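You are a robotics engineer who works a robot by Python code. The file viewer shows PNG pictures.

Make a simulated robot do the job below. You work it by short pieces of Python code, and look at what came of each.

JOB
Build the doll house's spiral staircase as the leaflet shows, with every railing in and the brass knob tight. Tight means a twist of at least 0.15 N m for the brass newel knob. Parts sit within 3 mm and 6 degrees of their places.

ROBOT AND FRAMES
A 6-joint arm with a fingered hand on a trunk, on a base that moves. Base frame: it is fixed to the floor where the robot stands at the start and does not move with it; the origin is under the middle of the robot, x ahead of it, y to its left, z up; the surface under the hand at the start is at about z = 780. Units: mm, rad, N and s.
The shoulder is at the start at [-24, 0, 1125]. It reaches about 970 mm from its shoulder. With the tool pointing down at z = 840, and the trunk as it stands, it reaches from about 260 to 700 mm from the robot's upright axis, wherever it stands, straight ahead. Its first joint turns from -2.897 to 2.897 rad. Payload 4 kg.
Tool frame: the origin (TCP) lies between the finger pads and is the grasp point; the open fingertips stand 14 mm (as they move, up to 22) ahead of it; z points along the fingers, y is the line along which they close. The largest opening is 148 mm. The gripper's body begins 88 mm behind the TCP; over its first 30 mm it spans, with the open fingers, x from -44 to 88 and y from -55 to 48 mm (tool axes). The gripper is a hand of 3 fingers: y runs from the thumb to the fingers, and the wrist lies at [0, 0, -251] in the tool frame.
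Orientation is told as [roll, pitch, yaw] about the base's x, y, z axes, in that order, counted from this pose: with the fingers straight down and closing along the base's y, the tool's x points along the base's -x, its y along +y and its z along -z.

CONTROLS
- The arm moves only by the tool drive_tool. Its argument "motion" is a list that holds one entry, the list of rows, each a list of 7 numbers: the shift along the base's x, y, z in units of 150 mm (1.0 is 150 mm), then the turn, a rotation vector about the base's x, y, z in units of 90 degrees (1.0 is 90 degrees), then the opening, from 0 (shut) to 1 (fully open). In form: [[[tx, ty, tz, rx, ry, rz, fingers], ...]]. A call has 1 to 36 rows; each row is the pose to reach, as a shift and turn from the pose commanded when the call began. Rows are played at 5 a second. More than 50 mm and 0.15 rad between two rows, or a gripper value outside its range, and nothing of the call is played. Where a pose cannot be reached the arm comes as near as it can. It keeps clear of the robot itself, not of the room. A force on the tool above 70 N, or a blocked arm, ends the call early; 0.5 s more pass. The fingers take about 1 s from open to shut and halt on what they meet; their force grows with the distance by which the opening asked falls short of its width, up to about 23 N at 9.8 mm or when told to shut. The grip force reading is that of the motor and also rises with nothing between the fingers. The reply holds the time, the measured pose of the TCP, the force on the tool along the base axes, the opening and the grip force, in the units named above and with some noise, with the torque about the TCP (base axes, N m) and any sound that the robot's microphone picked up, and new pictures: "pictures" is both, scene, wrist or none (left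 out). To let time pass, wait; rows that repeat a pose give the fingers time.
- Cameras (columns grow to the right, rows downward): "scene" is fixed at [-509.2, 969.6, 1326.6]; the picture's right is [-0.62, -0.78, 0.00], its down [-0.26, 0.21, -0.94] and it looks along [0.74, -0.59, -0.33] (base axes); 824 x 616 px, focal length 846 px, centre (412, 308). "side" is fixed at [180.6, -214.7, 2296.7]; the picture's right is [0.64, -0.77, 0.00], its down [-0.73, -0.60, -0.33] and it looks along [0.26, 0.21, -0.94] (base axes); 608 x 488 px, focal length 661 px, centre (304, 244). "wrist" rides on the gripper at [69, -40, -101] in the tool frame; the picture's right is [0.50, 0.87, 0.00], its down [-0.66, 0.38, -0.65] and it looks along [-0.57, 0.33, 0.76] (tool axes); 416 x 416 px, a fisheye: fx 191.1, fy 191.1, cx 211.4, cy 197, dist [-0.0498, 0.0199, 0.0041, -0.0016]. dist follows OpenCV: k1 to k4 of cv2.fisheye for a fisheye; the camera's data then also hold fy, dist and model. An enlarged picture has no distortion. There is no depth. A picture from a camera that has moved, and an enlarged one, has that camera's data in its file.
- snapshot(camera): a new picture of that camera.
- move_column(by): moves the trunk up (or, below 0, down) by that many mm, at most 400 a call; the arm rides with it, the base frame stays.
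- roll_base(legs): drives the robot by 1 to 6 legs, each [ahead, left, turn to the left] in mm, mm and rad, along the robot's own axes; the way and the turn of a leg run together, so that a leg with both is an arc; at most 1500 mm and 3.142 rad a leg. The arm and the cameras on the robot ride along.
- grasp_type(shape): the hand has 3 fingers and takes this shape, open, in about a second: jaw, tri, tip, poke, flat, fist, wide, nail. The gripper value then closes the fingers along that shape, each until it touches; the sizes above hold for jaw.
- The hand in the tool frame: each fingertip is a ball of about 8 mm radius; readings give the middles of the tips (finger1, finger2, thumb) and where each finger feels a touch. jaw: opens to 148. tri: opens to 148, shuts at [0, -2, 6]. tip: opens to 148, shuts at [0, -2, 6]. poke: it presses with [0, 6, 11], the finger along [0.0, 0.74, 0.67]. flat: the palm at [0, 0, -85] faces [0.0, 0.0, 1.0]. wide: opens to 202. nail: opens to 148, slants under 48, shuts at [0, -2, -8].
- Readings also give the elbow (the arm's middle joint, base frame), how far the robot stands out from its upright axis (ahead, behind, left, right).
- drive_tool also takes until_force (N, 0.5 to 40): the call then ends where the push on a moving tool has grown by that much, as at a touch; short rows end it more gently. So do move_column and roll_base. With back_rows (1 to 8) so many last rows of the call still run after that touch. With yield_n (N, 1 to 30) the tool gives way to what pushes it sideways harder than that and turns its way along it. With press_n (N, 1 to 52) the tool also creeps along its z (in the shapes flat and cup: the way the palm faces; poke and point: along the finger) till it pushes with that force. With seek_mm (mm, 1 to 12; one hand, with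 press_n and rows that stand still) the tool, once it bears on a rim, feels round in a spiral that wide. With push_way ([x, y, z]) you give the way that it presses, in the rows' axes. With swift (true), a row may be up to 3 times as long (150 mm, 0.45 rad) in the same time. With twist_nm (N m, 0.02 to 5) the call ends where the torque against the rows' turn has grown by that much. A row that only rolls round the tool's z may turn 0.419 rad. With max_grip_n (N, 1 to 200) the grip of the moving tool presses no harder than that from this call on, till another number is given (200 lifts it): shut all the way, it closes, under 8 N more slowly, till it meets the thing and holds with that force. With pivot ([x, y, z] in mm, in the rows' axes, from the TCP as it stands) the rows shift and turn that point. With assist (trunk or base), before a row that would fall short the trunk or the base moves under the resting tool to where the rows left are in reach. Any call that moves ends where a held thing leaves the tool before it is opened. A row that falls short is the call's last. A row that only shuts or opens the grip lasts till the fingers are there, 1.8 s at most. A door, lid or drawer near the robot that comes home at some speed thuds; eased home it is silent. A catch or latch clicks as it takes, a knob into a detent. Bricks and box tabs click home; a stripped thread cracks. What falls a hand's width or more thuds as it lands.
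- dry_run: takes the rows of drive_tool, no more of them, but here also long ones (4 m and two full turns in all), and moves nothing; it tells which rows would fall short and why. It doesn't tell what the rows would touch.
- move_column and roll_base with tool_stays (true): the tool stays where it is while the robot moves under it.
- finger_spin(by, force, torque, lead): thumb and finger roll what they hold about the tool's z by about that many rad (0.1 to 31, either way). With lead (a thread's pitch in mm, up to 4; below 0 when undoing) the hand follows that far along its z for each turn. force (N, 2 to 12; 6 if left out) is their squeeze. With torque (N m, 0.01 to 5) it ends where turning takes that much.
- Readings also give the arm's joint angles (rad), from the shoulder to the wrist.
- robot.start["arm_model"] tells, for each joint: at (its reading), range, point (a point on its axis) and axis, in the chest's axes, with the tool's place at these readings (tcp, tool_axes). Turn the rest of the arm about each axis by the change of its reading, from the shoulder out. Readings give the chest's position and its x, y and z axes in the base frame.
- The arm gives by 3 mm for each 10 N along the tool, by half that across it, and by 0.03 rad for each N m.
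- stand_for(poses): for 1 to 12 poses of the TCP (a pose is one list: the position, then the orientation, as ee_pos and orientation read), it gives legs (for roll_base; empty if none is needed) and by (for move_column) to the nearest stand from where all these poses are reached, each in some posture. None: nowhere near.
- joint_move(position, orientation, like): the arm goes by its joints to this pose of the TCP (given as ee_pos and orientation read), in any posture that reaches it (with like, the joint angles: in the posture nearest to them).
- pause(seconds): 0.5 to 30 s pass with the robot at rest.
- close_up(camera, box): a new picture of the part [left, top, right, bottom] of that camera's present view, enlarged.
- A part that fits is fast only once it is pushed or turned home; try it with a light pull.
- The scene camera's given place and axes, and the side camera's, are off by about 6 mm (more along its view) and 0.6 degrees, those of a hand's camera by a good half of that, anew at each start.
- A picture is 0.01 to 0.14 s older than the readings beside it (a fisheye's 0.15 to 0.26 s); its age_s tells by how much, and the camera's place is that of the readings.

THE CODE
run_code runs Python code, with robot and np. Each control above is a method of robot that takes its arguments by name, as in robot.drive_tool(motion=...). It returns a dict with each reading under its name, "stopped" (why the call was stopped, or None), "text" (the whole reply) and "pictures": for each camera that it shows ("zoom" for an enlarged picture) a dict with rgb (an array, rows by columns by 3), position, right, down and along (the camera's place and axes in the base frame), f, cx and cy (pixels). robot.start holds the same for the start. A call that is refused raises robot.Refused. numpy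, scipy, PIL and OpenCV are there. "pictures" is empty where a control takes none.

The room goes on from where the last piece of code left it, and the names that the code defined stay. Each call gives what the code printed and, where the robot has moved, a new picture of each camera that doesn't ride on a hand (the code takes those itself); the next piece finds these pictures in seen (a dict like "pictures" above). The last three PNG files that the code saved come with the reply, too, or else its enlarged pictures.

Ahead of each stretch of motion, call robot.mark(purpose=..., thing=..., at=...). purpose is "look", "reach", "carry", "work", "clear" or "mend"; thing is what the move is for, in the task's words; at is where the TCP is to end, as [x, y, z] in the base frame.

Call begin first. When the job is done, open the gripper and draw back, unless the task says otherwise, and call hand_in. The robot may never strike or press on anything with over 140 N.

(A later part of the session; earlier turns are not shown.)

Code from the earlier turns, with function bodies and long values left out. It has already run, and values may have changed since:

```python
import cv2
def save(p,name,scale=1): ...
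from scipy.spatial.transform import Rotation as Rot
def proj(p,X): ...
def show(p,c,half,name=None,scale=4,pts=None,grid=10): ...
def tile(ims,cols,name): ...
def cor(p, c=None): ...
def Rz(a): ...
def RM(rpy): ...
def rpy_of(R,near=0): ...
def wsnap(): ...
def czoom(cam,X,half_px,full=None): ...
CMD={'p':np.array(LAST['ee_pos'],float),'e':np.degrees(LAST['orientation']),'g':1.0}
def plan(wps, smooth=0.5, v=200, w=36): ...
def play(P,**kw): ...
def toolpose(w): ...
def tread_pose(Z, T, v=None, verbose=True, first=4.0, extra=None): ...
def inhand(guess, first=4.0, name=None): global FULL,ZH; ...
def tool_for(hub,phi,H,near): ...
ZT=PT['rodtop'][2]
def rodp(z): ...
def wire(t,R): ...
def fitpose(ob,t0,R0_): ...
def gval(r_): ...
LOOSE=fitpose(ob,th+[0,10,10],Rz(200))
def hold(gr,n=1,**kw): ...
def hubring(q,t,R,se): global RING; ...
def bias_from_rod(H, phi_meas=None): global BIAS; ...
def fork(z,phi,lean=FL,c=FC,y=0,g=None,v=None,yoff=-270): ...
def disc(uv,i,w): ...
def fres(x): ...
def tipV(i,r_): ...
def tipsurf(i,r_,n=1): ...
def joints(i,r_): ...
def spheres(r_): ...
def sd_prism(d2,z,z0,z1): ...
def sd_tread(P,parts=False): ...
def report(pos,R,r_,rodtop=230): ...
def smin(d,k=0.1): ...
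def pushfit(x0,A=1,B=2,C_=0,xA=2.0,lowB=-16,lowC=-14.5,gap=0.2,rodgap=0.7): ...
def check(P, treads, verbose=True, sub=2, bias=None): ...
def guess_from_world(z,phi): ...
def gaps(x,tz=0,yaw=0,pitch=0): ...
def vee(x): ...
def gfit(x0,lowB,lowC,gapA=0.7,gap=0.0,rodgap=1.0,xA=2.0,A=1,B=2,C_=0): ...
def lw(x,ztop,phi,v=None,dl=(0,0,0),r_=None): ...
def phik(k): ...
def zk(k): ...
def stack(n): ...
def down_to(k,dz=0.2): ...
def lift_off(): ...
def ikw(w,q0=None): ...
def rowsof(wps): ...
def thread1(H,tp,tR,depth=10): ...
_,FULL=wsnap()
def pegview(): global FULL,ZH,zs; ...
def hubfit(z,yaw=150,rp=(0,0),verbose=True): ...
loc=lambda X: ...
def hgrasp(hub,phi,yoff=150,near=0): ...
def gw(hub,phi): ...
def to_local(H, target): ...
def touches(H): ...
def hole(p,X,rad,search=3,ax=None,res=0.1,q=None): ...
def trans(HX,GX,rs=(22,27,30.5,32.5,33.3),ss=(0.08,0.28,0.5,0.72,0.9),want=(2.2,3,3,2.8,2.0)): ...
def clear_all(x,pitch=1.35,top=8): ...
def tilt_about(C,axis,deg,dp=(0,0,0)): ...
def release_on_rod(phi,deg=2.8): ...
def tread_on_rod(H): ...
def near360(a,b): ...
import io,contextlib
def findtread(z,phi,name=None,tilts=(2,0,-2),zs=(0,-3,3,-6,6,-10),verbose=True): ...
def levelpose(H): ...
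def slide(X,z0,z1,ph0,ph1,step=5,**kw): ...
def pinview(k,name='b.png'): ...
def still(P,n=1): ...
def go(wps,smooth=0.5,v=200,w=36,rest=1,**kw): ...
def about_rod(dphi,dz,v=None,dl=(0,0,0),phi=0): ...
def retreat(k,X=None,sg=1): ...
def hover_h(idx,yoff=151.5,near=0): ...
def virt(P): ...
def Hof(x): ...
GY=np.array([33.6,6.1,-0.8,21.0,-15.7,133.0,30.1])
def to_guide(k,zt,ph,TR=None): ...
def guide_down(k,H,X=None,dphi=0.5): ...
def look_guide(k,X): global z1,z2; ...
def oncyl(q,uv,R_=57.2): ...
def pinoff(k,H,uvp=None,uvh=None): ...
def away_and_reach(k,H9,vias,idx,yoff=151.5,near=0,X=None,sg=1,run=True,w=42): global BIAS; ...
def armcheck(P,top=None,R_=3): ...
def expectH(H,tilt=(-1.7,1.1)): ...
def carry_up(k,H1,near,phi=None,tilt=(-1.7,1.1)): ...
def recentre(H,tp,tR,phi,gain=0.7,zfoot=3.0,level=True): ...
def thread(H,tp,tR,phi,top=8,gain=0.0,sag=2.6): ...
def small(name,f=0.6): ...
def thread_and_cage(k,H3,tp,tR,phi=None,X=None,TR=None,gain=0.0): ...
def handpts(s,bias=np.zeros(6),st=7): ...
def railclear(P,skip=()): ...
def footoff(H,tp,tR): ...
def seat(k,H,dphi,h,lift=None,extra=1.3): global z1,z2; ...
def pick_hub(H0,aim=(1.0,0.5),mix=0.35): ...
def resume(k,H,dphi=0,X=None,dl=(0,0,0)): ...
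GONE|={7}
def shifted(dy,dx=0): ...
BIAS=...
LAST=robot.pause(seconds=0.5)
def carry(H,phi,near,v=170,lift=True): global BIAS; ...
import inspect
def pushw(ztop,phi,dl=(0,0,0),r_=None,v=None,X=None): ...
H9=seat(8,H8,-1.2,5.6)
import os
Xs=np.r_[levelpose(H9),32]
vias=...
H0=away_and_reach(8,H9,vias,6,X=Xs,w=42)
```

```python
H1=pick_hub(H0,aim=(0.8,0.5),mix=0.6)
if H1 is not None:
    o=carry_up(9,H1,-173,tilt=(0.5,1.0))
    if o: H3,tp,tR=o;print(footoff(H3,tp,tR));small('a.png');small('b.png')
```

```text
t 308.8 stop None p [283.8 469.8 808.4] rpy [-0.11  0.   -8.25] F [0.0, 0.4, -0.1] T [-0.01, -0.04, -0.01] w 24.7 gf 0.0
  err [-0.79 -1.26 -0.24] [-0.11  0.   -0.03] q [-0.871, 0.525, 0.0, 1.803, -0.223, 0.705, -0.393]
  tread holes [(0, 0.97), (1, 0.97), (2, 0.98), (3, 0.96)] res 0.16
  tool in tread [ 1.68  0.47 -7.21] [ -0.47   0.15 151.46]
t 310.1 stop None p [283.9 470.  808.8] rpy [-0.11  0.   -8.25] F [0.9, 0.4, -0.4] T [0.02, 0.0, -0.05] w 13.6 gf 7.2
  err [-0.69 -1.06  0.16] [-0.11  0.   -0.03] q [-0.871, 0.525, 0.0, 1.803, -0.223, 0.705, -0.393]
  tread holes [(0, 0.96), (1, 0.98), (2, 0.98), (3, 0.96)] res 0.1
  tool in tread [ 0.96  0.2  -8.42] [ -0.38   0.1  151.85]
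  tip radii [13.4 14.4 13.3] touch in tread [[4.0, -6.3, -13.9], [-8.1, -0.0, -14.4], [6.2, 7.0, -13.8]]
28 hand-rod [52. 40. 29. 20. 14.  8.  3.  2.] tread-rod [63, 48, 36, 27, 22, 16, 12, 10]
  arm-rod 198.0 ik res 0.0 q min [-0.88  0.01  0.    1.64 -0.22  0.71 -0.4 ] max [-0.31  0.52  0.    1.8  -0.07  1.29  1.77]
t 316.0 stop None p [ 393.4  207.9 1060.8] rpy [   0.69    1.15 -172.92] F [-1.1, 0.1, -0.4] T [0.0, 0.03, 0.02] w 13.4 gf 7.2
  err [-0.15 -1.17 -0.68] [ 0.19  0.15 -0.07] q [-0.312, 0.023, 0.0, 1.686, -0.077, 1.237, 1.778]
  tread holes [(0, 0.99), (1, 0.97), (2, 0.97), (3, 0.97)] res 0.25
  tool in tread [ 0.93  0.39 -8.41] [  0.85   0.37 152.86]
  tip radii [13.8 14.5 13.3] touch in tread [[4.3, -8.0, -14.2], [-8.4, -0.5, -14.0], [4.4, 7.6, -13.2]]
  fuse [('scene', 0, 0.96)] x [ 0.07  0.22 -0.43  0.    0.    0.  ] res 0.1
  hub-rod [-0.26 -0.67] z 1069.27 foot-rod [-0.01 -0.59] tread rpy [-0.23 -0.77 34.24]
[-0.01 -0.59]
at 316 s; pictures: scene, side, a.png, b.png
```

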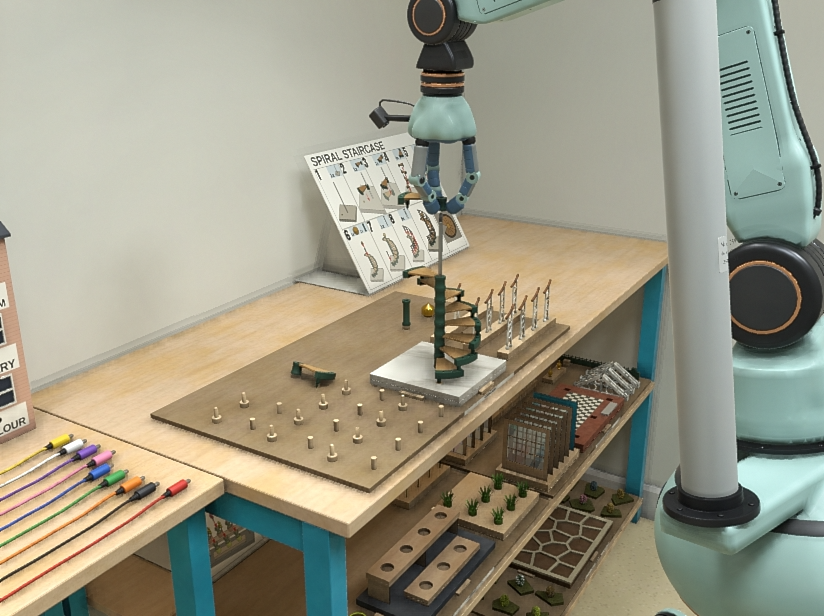

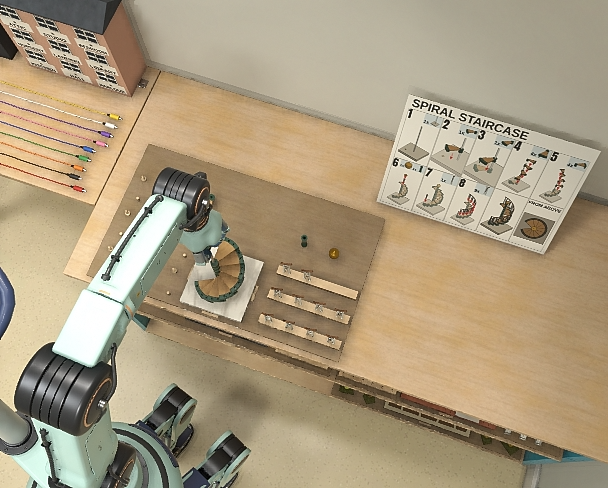

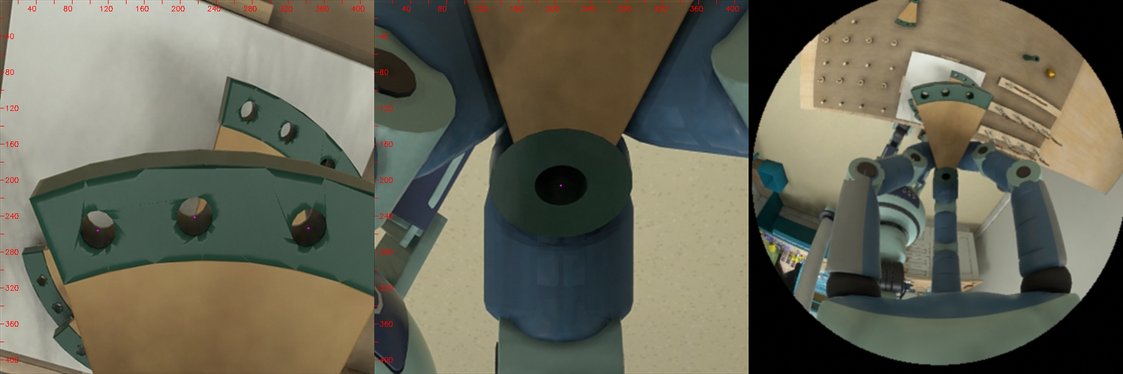

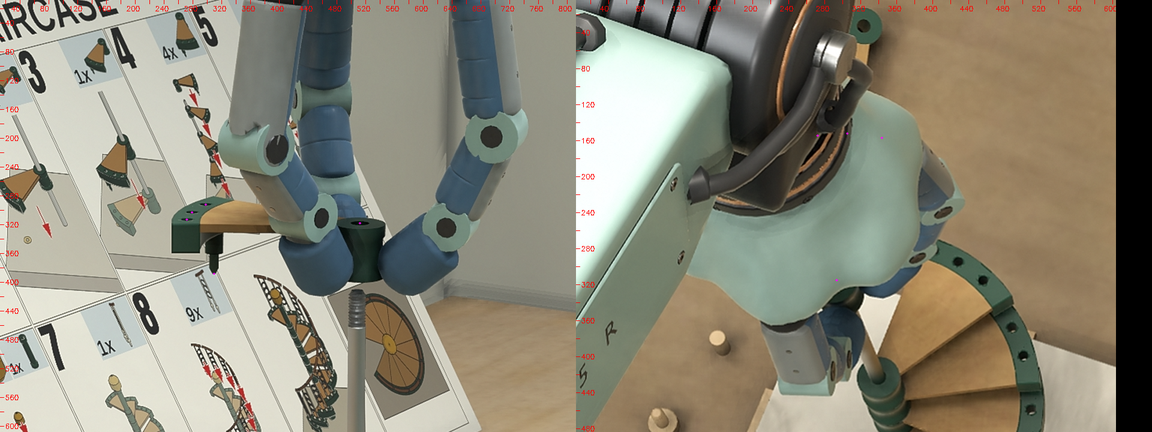

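```python
for dz in (8,6,5,4,3,2,1,0):
    p,e=tool_for(rodp(zk(9)+dz),phik(9),H3,-173);R=RM(e)
    out=[]
    for i in range(3):
        A=tipsurf(i,14)@R.T+p
        out.append(sd_tread((A-rodp(zk(8)))@Rz(phik(8)-0.8)).min())
    print(dz,np.round(out,1),'rod top behind TCP',(ZT-p[2]).round(1))
```

```text
8 [3.  5.2 7.4] rod top behind TCP 77.1
6 [1.  3.5 5.7] rod top behind TCP 79.1
5 [-0.   2.7  4.9] rod top behind TCP 80.1
4 [-1.   1.9  4.2] rod top behind TCP 81.1
3 [-1.5  1.2  3.4] rod top behind TCP 82.1
2 [-1.5  0.5  2.7] rod top behind TCP 83.1
1 [-1.5 -0.1  2. ] rod top behind TCP 84.1
0 [-1.5 -0.5  1.4] rod top behind TCP 85.1
at 316 s; pictures: none, as the robot has not moved
```

```python
H6=thread_and_cage(9,H3,tp,tR,gain=0.6)
x=levelpose(H6);x[5]=near360(x[5],133);dd=x-GY[:6]
if np.abs(dd[:3]).max()<2.5 and abs(dd[5])<4:
    H8=guide_down(9,H6,dphi=-0.5)
    small('a.png');small('b.png',0.75)
    try: d=pinoff(9,H8)
    except Exception as e: print(e)
```

```text
t 318.3 stop None p [ 393.8  208.8 1031.2] rpy [   2.01   -2.01 -172.98] F [0.3, 0.7, 0.6] T [-0.01, -0.01, -0.01] w 13.4 gf 8.1
  err [ 0.17 -0.67  0.4 ] [-0.09 -0.03 -0.11] q [-0.316, 0.08, 0.0, 1.698, -0.093, 1.223, 1.789]
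  feats [1, 2, 3, 0] res 0.27 tool in tread [ 0.75  0.54 -8.44] [  0.95   0.11 152.81]
  tip radii [13.8 14.4 13.3] touch in tread [[3.0, -7.5, -15.0], [-8.8, -0.6, -14.6], [4.3, 7.3, -13.9]]
hub [ 0.24  0.79 -7.17] [-0.04  2.19 34.37]
  bias [-0.22 -0.03  0.28 -0.1   0.16  0.03]
t 321.2 stop None p [ 418.5  232.1 1037.1] rpy [ 20.86 -15.53 167.59] F [0.5, -0.4, -0.1] T [0.0, 0.02, 0.0] w 51.0 gf 0.1
  err [ 0.17 -1.01 -0.16] [-0.25  0.33  0.25] q [-0.41, 0.431, 0.0, 1.216, -0.215, 1.751, 2.166]
  feats [1, 2, 3, 0] res 0.28 tool in tread [32.79  7.56 -0.05] [ 19.12 -14.3  136.82]
  tread at [   0.27   -0.46 1039.66] [-0.35  1.98 31.17]
[ 33.07   7.61  -1.24  20.79 -15.5  136.4 ] [-0.23  1.51  0.16 -0.21  0.2   3.4 ]
  bias [-0.9  -0.91  0.5  -0.32  0.36  0.23]
t 325.2 stop stopped in row 12: the held thing left the tool; the commanded pose is now the measured one p [416.2 231.6 982.8] rpy [ 21.43 -16.1  167.48] F [0.5, 0.5, -0.1] T [0.0, -0.01, 0.0] w 44.2 gf 0.1
t: 325.2
ee_pos: [416.2, 231.6, 982.8]
orientation: [0.374, -0.281, 2.923]
force: [0.5, 0.5, -0.1]
torque: [0.0, -0.01, 0.0]
grip_width: 44.2
gripper_force: 0.1
shape: jaw
fingertips: [[25.0, 14.9, 5.7], [-25.5, 14.1, 5.4], [0.2, -30.1, 6.4]]
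joint angles: [-0.407, 0.471, 0.0, 1.314, -0.216, 1.628, 2.189]
elbow: [194.8, 169.1, 1299.6]
joints allow a turn about the tool's z of: [0.698, -5.061]
trun
None
tread not found
'NoneType' object is not subscriptable
at 325 s; pictures: scene, side, a.png, b.png
```

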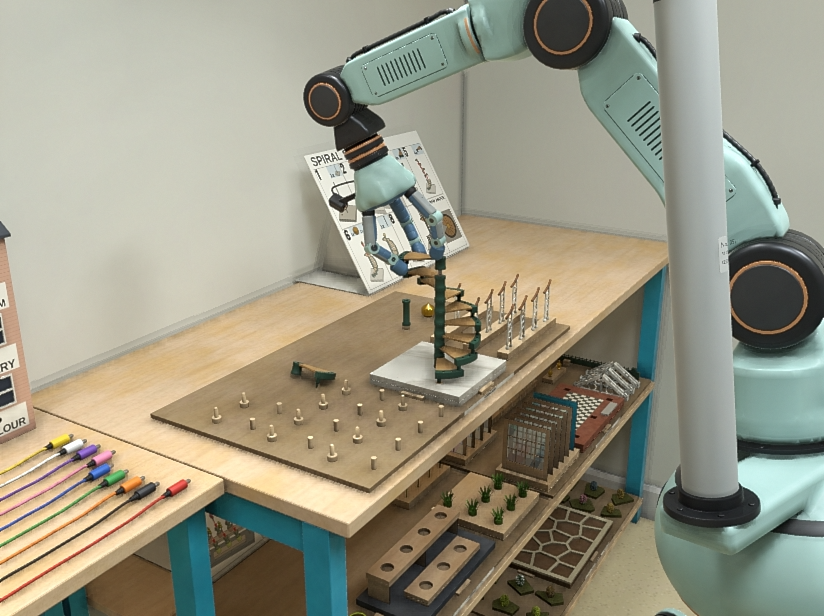

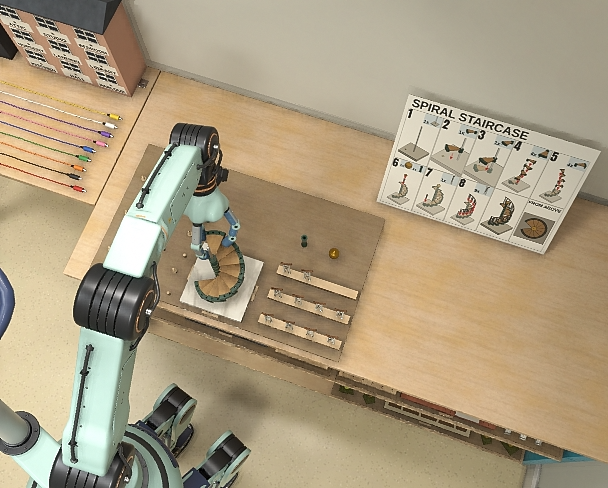

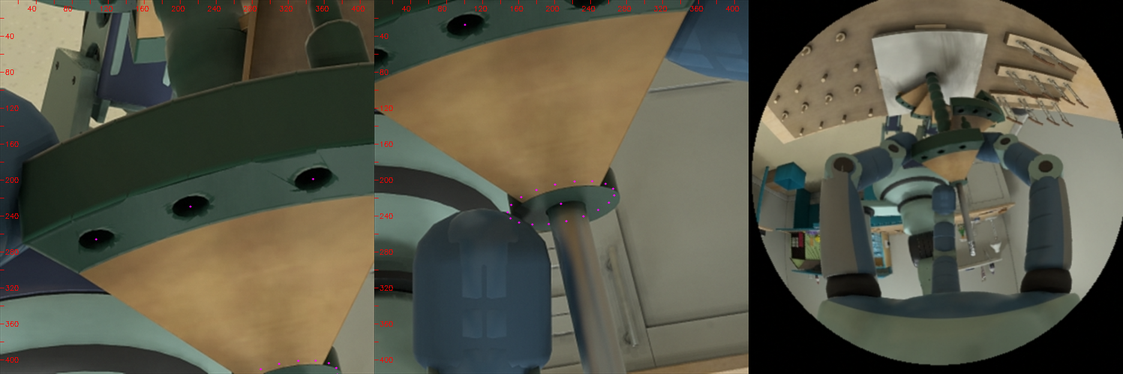

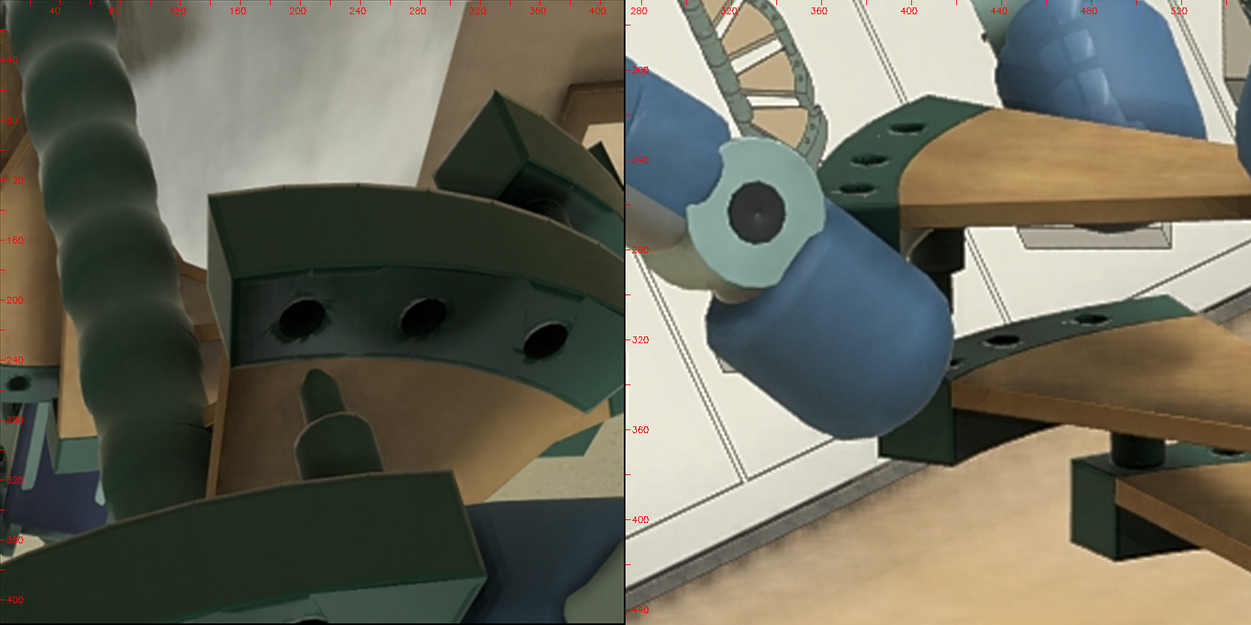

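```python
H8=None
for ph in (33,34.5,31.5,36):
    H8=findtread(983.5,ph,'a.png',tilts=(2,1,3,0),zs=(0,1,-1,2,-2))
    if H8 is not None: break
if H8 is not None:
    x=levelpose(H8);print(x,x-GY[:6]);z1,z2=pinview(9,'c.png');os.remove('c.png');d=pinoff(9,H8);d=pinoff(9,H8,uvp=(210.5,247))
small('a.png')
```

```text
  feats [1, 2, 3, 0] res 0.32 tool in tread [32.06  6.17 -1.73] [ 20.1  -16.5  132.78]
  tread at [  0.48  -0.64 984.01] [-1.14  0.64 35.1 ]
[ 32.13   6.31  -2.21  21.39 -16.09 132.43] [-1.17  0.21 -0.81  0.39 -0.39 -0.57]
  hole px [201.2 212.5] 0.94
  pin px [210.5 249.1] pin-hole (radial,tangential,up) [0.01 0.24 6.15] by model [0.71 0.52 6.83]
  hole px [201.2 212.5] 0.94
  pin px [210.5 249.1] pin-hole (radial,tangential,up) [0.01 0.15 5.81] by model [0.71 0.52 6.83]
at 325 s; pictures: a.png
```

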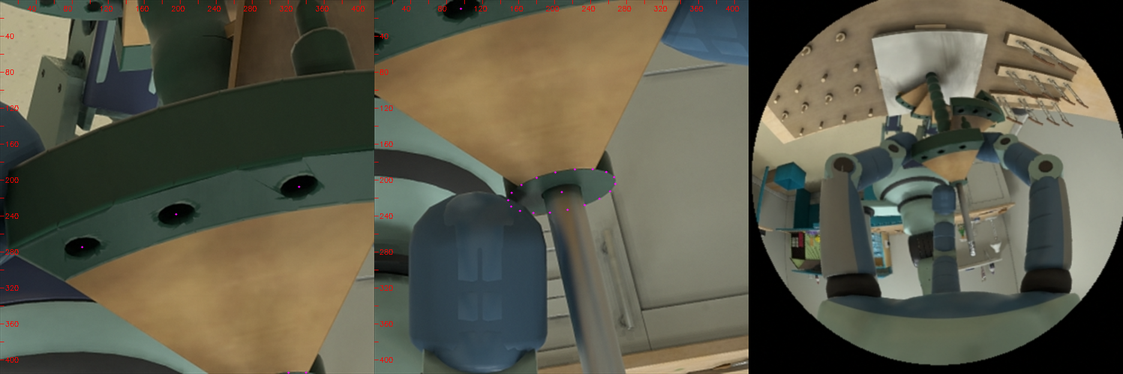

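```python
H9=seat(9,H8,-0.2,7.6,lift=3.5)
```

```text
t 328.1 stop None p [416.2 231.8 967.5] rpy [ 18.74 -13.64 168.22] F [0.2, 0.4, 0.4] T [-0.02, -0.04, 0.01] w 49.0 gf 0.1
  err [-0.14  0.24 -0.72] [-0.02  0.1   0.26] q [-0.4, 0.436, 0.0, 1.396, -0.206, 1.518, 2.196]
None
  feats [1, 2, 3, 0] res 0.16 tool in tread [30.94  6.81 -3.38] [ 18.38 -12.81 133.56]
  tread at [  0.73   1.08 970.83] [ 0.46  0.71 34.69]
want 969.8664829286944 35.30000000000001
at 328 s; pictures: scene, side, b.png
```

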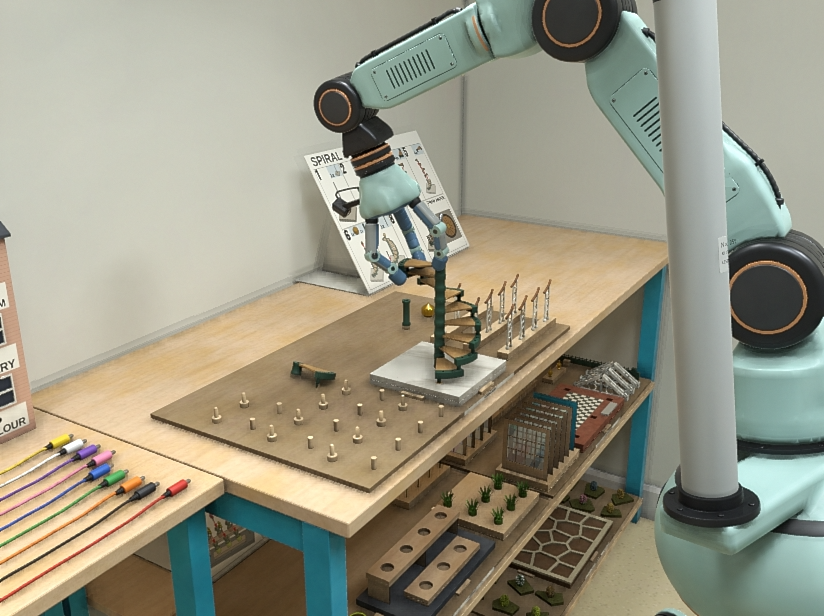

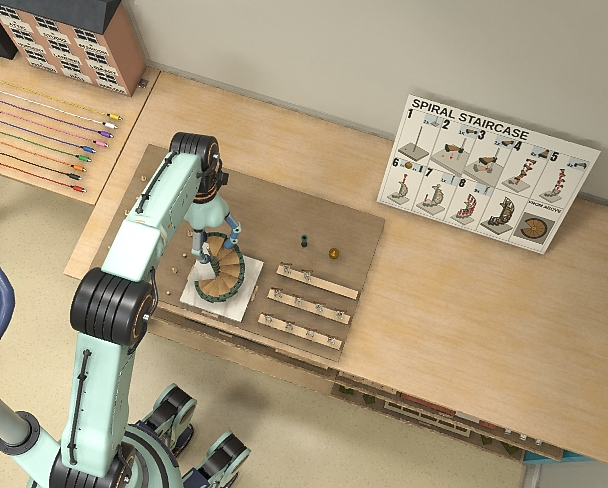

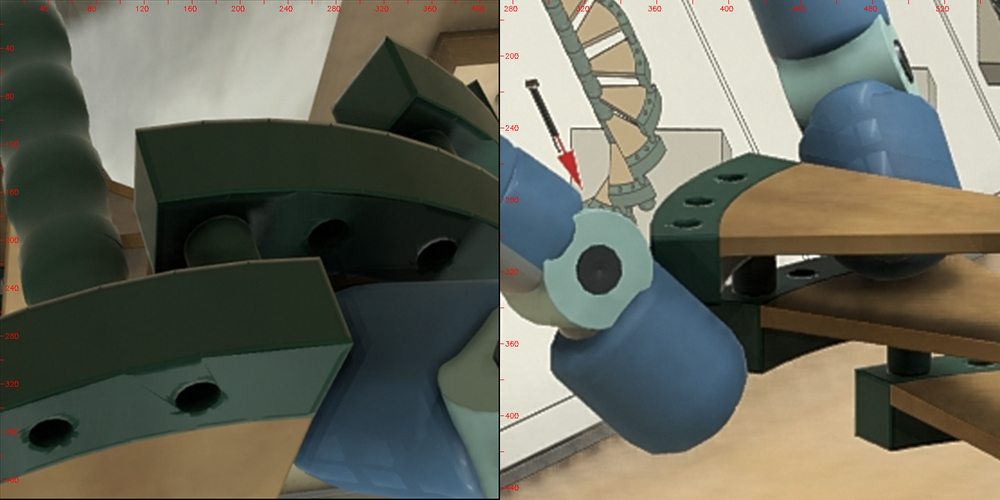

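```python
GONE.add(6)
print(type(LOOSE),LOOSE)
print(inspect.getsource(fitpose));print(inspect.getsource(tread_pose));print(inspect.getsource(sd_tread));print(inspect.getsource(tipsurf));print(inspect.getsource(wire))
t,R=LOOSE
zs=czoom('scene',t+R@[28,0,-5],69);zd=czoom('side',t+R@[28,0,-5],50.6)
Wp=wire(t,R)
tile([show(zs,(412,308),(200,130),None,2.3,proj(cor(zs),Wp),20),show(zd,(304,244),(200,130),None,2.3,proj(cor(zd),Wp),20)],2,'a.png')
```

```text
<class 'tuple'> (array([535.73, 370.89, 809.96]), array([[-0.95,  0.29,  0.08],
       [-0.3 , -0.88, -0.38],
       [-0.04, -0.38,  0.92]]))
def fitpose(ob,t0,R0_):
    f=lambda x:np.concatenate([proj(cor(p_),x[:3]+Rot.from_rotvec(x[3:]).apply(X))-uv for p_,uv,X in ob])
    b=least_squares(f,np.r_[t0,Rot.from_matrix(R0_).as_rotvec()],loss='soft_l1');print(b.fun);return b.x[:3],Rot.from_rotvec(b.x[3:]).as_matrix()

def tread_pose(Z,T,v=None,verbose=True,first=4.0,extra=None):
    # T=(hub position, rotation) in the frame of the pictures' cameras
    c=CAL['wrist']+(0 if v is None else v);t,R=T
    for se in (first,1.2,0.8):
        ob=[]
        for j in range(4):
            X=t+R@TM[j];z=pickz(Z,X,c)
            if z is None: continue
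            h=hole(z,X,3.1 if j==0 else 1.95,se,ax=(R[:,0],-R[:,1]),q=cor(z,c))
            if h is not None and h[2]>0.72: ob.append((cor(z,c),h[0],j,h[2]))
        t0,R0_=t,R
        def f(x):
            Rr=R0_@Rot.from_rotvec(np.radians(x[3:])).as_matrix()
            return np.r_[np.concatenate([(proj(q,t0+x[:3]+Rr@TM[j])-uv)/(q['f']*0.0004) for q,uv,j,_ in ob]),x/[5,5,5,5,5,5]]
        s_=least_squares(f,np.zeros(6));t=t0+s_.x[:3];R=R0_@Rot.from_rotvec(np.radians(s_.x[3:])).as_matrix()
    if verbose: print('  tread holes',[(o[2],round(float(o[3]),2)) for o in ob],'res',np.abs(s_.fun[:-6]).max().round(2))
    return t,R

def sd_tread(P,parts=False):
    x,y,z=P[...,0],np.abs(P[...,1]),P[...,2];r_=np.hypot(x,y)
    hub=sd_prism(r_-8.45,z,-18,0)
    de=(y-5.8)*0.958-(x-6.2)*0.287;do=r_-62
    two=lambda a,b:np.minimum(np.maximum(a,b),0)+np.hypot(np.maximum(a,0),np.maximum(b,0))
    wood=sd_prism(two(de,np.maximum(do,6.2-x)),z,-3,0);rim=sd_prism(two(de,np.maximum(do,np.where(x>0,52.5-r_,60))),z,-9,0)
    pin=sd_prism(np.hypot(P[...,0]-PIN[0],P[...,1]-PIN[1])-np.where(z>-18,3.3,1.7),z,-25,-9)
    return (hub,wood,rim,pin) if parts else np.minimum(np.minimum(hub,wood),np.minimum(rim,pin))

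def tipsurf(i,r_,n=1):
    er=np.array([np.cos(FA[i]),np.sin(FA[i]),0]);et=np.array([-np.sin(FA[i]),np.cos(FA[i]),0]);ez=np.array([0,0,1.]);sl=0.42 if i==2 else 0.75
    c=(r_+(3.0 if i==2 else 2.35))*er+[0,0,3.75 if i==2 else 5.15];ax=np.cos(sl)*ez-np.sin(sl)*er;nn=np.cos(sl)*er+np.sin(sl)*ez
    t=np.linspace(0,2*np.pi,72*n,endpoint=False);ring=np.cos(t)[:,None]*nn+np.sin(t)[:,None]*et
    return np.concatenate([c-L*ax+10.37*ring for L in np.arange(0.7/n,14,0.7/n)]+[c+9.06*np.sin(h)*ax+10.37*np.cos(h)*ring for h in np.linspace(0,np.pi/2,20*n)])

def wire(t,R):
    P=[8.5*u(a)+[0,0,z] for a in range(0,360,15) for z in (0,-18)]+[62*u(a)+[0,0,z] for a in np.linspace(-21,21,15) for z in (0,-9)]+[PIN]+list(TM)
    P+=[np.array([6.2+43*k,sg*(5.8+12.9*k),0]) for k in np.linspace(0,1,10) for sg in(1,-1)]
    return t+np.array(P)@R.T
at 328 s; pictures: a.png
```

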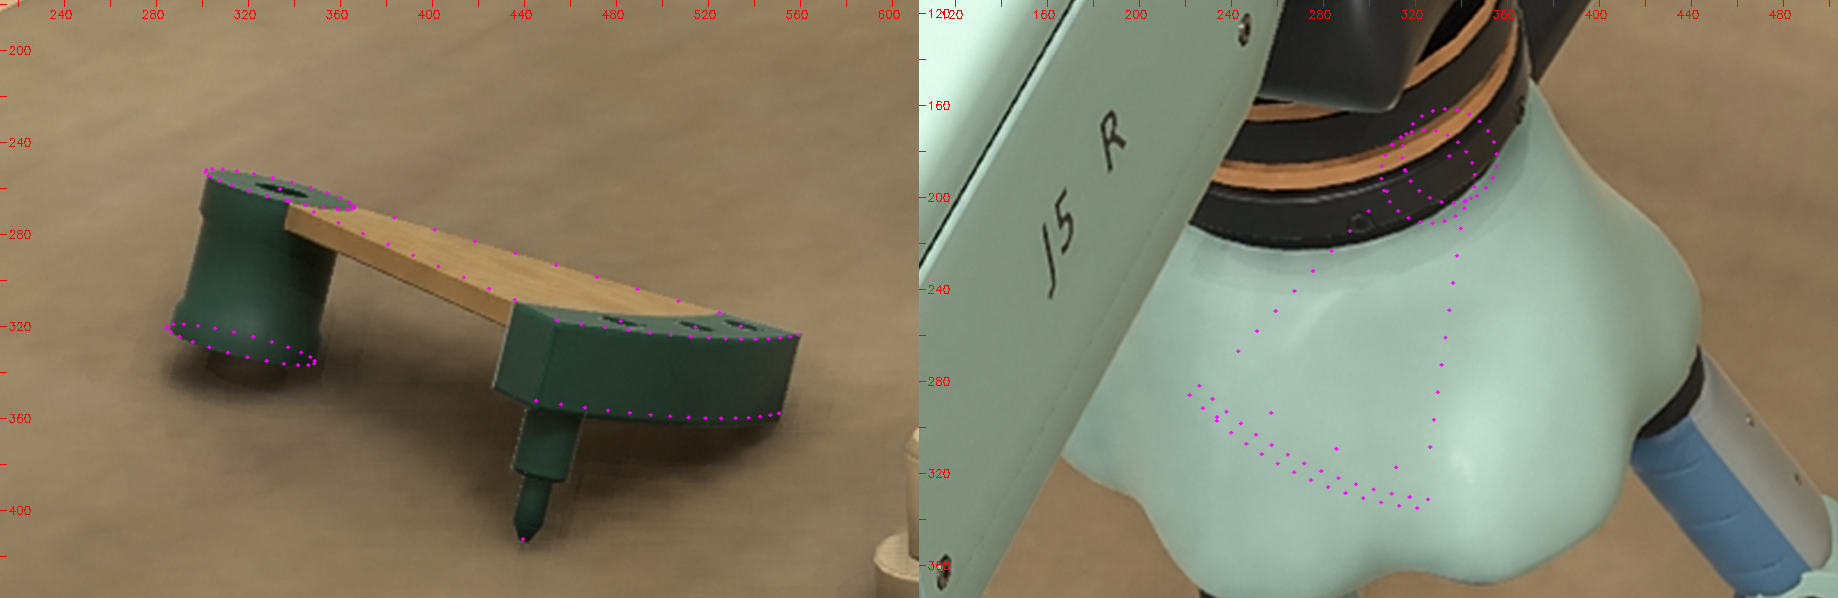

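```python
from scipy.optimize import minimize
t,R=LOOSE
Wl=wire(np.zeros(3),np.eye(3));print((Wl@R.T+t)[:,2].min())
def simclose(p,e,t,R,rs,verbose=True):
    Rt=RM(e);x=np.zeros(6);c0=t+R@[0,0,-9]
    for r_ in rs:
        F=[tipsurf(i,r_)[::2]@Rt.T+p for i in range(3)]
        F=[f[np.argsort(np.linalg.norm(f-c0,axis=1))[:500]] for f in F]
        xp=x.copy()
        def st(x):
            Rr=Rot.from_rotvec(x[3:]/20).as_matrix()@R;tt=c0+x[:3]-Rr@[0,0,-9];return tt,Rr
        def E(x,ret=False):
            tt,Rr=st(x);pen=np.array([[min(0,s.min()) for s in sd_tread((f-tt)@Rr,True)[:2]] for f in F]);zb=(Wl@Rr.T+tt)[:,2]-790
            if ret: return pen,zb.min()
            return 2*(pen**2).sum()+20*(np.minimum(zb,0)**2).max()+0.08*(tt+Rr@[30,0,-6])[2]+0.03*((x-xp)**2).sum()
        for it in range(3):
            x=minimize(E,x,method='Powell',options=dict(xtol=1e-2,ftol=1e-7,maxiter=8)).x;xp=x.copy()
        tt,Rr=st(x);pen,zb=E(x,True)
        print(r_,'tool in tread',((p-tt)@Rr).round(1),rpy_of(Rr.T@Rt,150).round(1),'pen',pen.round(1).tolist(),'board',round(zb,1))
    return tt,Rr
phiL=np.degrees(np.arctan2(R[1,0],R[0,0]));print(phiL)
cc=t+R@[0,0,-10.4];print(cc)
pL=np.r_[cc[:2],805.0];eL=np.array([0,0,near360(phiL+151.5,0)])
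for r_ in (26,24,22,20): print(r_,[min(sd_tread((tipsurf(i,r_)@RM(eL).T+pL+[0,0,dz]-t)@R).min() for dz in range(0,20,2)).round(1) for i in range(3)])
simclose(pL,eL,t,R,(19,18,17,16,15.5,15,14.5,14.4))
```

```text
790.0952662261753
-162.43154178403256
[534.89 374.83 800.37]
26 [np.float64(8.6), np.float64(10.1), np.float64(3.3)]
24 [np.float64(7.1), np.float64(8.1), np.float64(1.9)]
22 [np.float64(5.2), np.float64(6.1), np.float64(0.4)]
20 [np.float64(3.3), np.float64(4.1), np.float64(-0.7)]
19 tool in tread [-1.  -1.4 -6. ] [-21.9  -8.3 153. ] pen [[0, 0], [0, 0], [0, 0]] board -0.0
18 tool in tread [-1.5 -1.1 -5.8] [-22.   -8.  153.8] pen [[0, 0], [0, 0], [0, 0]] board -0.0
17 tool in tread [-0.2 -1.1 -5.8] [-22.5  -6.3 158. ] pen [[-0.0, 0.0], [0.0, 0.0], [-0.0, -0.0]] board -0.0
16 tool in tread [ 0.3 -0.8 -5.3] [-10.9  -5.9 158.1] pen [[-0.0, 0.0], [-0.1, 0.0], [-0.0, 0.0]] board -0.0
15.5 tool in tread [ 0.3 -0.4 -4.7] [ -0.1  -5.3 158.8] pen [[-0.3, -0.0], [-0.3, 0.0], [-0.3, 0.0]] board -0.0
15 tool in tread [ 0.2 -0.2 -5.1] [  2.1  -4.6 156. ] pen [[-0.8, 0.0], [-0.8, 0.0], [-0.8, 0.0]] board -0.0
14.5 tool in tread [ 0.1 -0.2 -5.9] [  3.   -3.5 154. ] pen [[-1.3, 0.0], [-1.3, 0.0], [-1.4, 0.0]] board -0.0
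14.4 tool in tread [ 0.1 -0.2 -6.7] [  2.4  -2.9 153.4] pen [[-1.4, 0.0], [-1.4, 0.0], [-1.4, 0.0]] board -0.0
at 328 s; pictures: none, as the robot has not moved
```

```python
Xs=np.r_[levelpose(H9),32];Xs[5]=near360(Xs[5],133);print(Xs)
tread_on_rod(H9);wr=retreat(9,Xs);print(wr[-1])
P1=plan(wr,0.3);c1=check(P1,stack(9),False);c=virt(P1);b=BIAS.copy();BIAS=np.zeros(6)
wps=[(np.array([462,290,1012]),np.array([8,-6,-170]),gval(30)),(np.array([505,345,965]),np.array([0,0,-110]),gval(28)),(pL+[-4,-4,55],eL+[0,0,-12],gval(26)),(pL+[0,0,27],eL,gval(26),70)]
P2=plan(wps,0.5,w=42);c2=check(P2,stack(9),False);o,Q=armcheck(P2);CMD.update(c);BIAS=b
print(c1[:,:2].round(1).T.tolist(),len(P2),c2[:,:2].min(0))
if c2[:,:2].min()>8 and o[:,0].min()>20:
    robot.mark(purpose='clear',thing='ninth tread',at=wr[-1][0].tolist());play(P1);BIAS=np.zeros(6)
    robot.mark(purpose='reach',thing='tenth tread',at=pL.tolist());play(still(P2))
    tp,tR=toolpose(wsnap()[1]);t,R=LOOSE
    H0=inhand((tR.T@(t-tp),tR.T@R),name='a.png');small('a.png');save(czoom('scene',rodp(zk(9)-20),69),'b.png')
    tp,tR=toolpose(FULL);print(tp+tR@H0[0],tR@H0[1])
```

```text
[ 31.01   6.76  -3.71  18.58 -13.63 133.51  32.  ]
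  bias [-1.62  0.21 -0.92 -0.18  0.11  0.24]
(array([ 431.74,  247.77, 1003.07]), array([  18.76,  -13.73, -191.42]), 0.3621621621621621, 140)
  arm-rod 72.0 ik res 0.0 q min [-0.48  0.42  0.    1.11 -0.21  1.08 -0.87] max [-0.43  0.78  0.    1.28 -0.09  1.63  2.17]
[[2.7, 3.7, 4.4, 6.3, 11.4], [-0.2, 2.1, 2.3, 7.9, 14.4]] 26 [13.98 18.51]
t 329.6 stop None p [ 429.7  247.4 1002.1] rpy [ 18.62 -13.69 168.68] F [-0.6, -0.5, -0.5] T [0.0, 0.03, 0.0] w 54.3 gf 0.1
  err [-2.04 -0.37 -0.97] [-0.14  0.04  0.1 ] q [-0.422, 0.468, 0.0, 1.243, -0.204, 1.644, 2.185]
t 335.2 stop None p [535.6 373.8 830.7] rpy [  0.06   0.06 -11.06] F [0.0, -1.0, 0.1] T [0.0, 0.03, 0.01] w 35.9 gf 0.1
  err [ 0.71 -1.03 -1.3 ] [ 0.06  0.06 -0.13] q [-0.468, 0.785, 0.0, 1.112, -0.096, 1.079, -0.873]
  tread holes [(0, 0.97), (1, 0.99), (2, 0.99), (3, 0.98)] res 0.12
  tool in tread [ -2.73 -12.42  16.73] [-20.54  -8.34 152.68]
[535.67 368.56 809.9 ] [[-0.95  0.29  0.07]
 [-0.3  -0.88 -0.37]
 [-0.04 -0.37  0.93]]
at 335 s; pictures: scene, side, a.png, b.png
```

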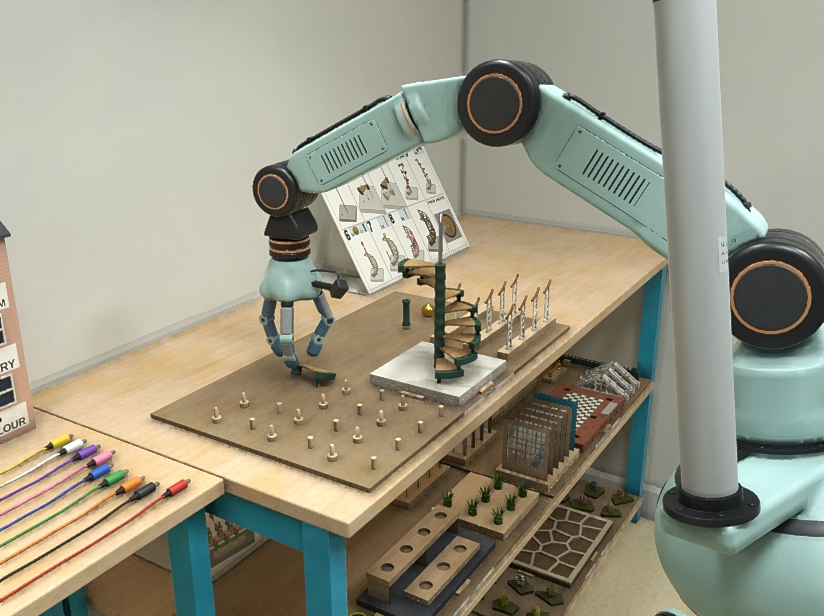

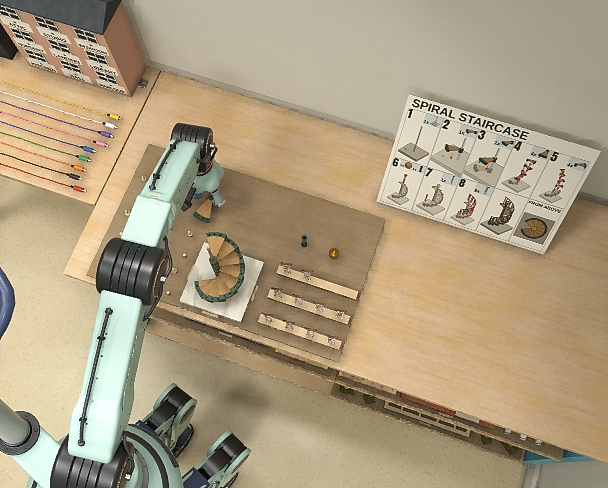

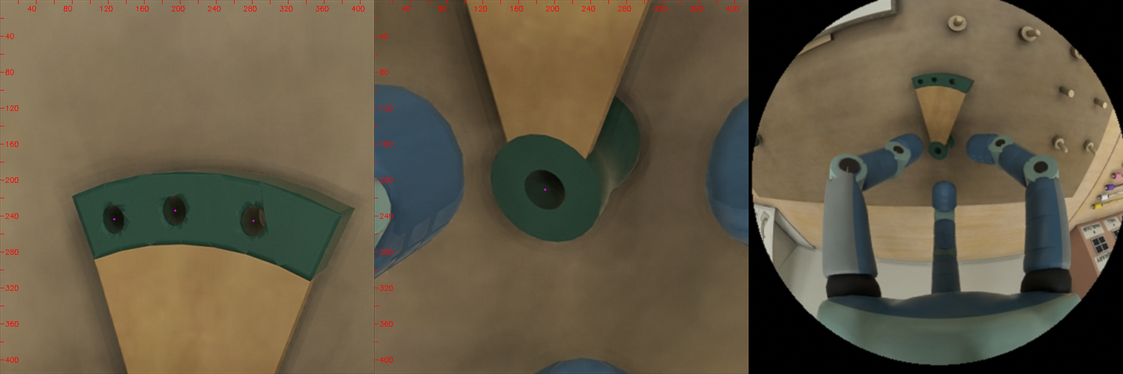

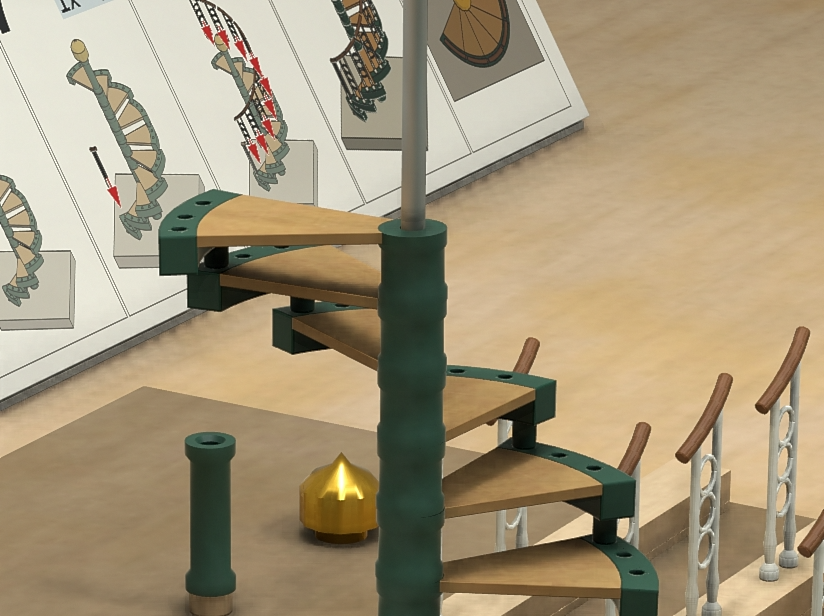

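```python
t,R=tp+tR@H0[0],tR@H0[1];cc=t+R@[0,0,-10.4]
d=np.r_[cc[:2],t[2]-4.7]-tp;print(d)
r=go([(CMD['p']+d*[1,1,0.5],None,None,25),(CMD['p']+d,None,gval(23),25)],0.3,until_force=2.5)
tp,tR=toolpose(wsnap()[1]);H0=inhand((tR.T@(t-tp),tR.T@R),name='a.png');small('a.png');tp,tR=toolpose(FULL)
print('mid of hub from TCP',tR@(H0[0]+H0[1]@[0,0,-10.4]),'top',tR@H0[0],LAST.get('touch'))
save(czoom('scene',t+R@[20,0,-5],69),'b.png')
```

```text
[ -0.99  -1.74 -24.96]
t 337.3 stop None p [534.7 372.2 806.2] rpy [  0.06  -0.06 -11.12] F [0.6, 0.3, 0.2] T [0.0, -0.02, -0.05] w 31.0 gf 0.0
  err [ 0.8  -0.88 -0.84] [ 0.06 -0.06 -0.18] q [-0.464, 0.81, 0.0, 1.131, -0.098, 1.031, -0.869]
  tread holes [(0, 0.97), (1, 0.99), (2, 0.99), (3, 0.99)] res 0.23
  tool in tread [-0.36 -1.78 -5.5 ] [-20.94  -8.54 152.82]
mid of hub from TCP [-0.2   0.17 -5.22] top [ 0.59 -3.74  4.39] None
at 337 s; pictures: scene, side, a.png, b.png
```

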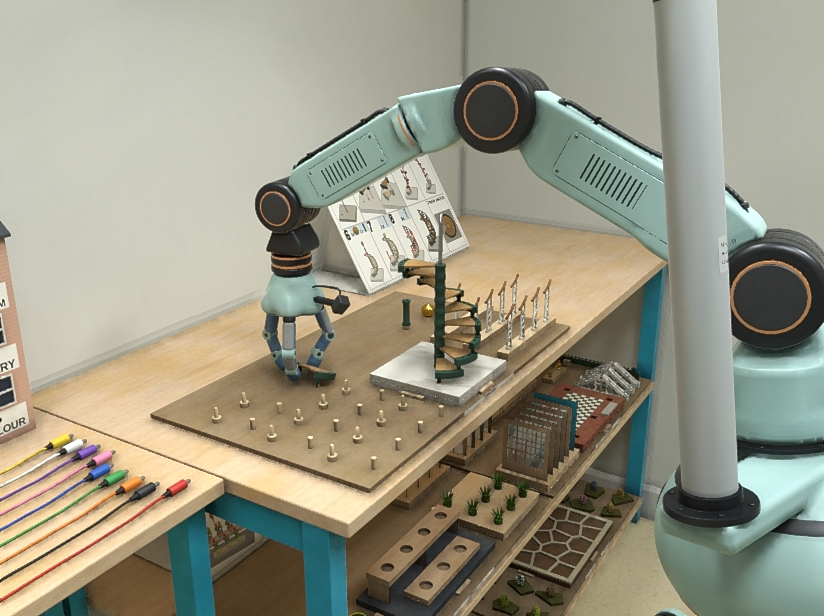

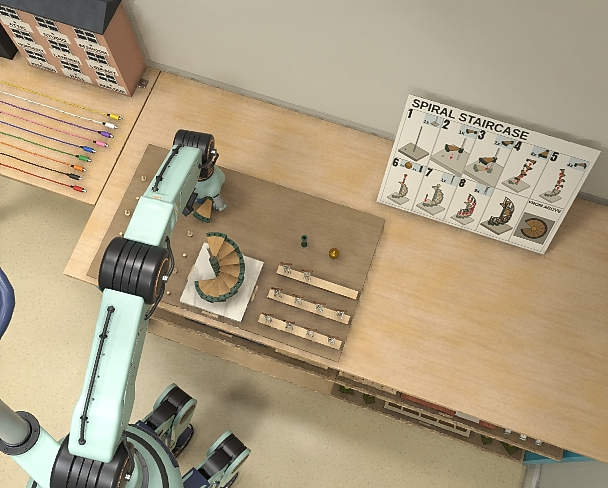

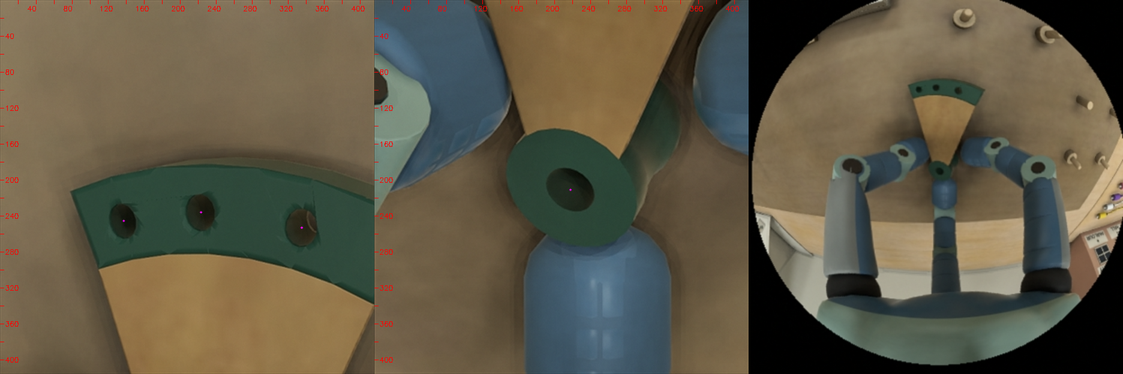

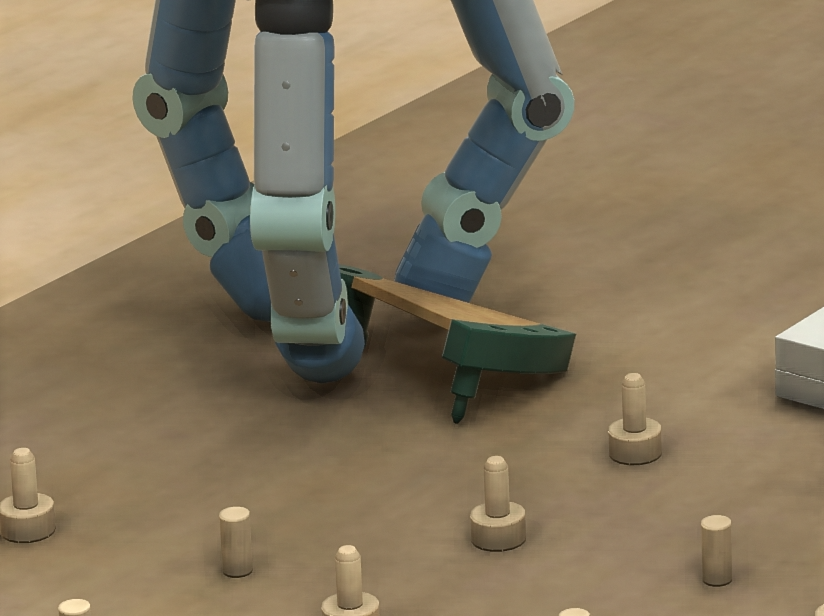

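```python
hold(0,n=2,max_grip_n=7.5)
def findheld(name='a.png',rolls=(0,-8,-16,-22),pits=(-4,0,-8),zs=(-6,-8,-4)):
    for ro in rolls:
        for pi in pits:
            for z in zs:
                try:
                    buf=io.StringIO()
                    with contextlib.redirect_stdout(buf): H=inhand(Hof(np.array([0.3,0,z,ro,pi,153])),name=name)
                    s_=buf.getvalue()
                    if s_.count('(')>=4 and float(s_.split('res')[1].split()[0])<2: print(s_.rstrip());return H
                except Exception as e: pass
    print('not found')
H1=findheld();small('a.png')
if H1 is not None: touches(H1)
save(czoom('scene',t+R@[20,0,-5],69),'b.png')
```

```text
t 338.9 stop None p [534.7 372.2 806.2] rpy [  0.06  -0.06 -11.12] F [-0.8, -0.4, 0.0] T [0.01, 0.01, 0.01] w 12.4 gf 7.5
  err [ 0.8  -0.88 -0.84] [ 0.06 -0.06 -0.18] q [-0.464, 0.81, 0.0, 1.131, -0.098, 1.031, -0.869]
  tread holes [(0, 0.97), (1, 0.99), (2, 0.99), (3, 0.99)] res 0.22
  tool in tread [-0.02  1.21 -5.1 ] [ -8.68  -5.56 153.4 ]
  tip radii [15.7 14.2 12.4] touch in tread [[5.1, -5.2, -13.4], [-8.0, 1.9, -9.6], [3.1, 7.9, -9.7]]
at 339 s; pictures: scene, side, a.png, b.png
```

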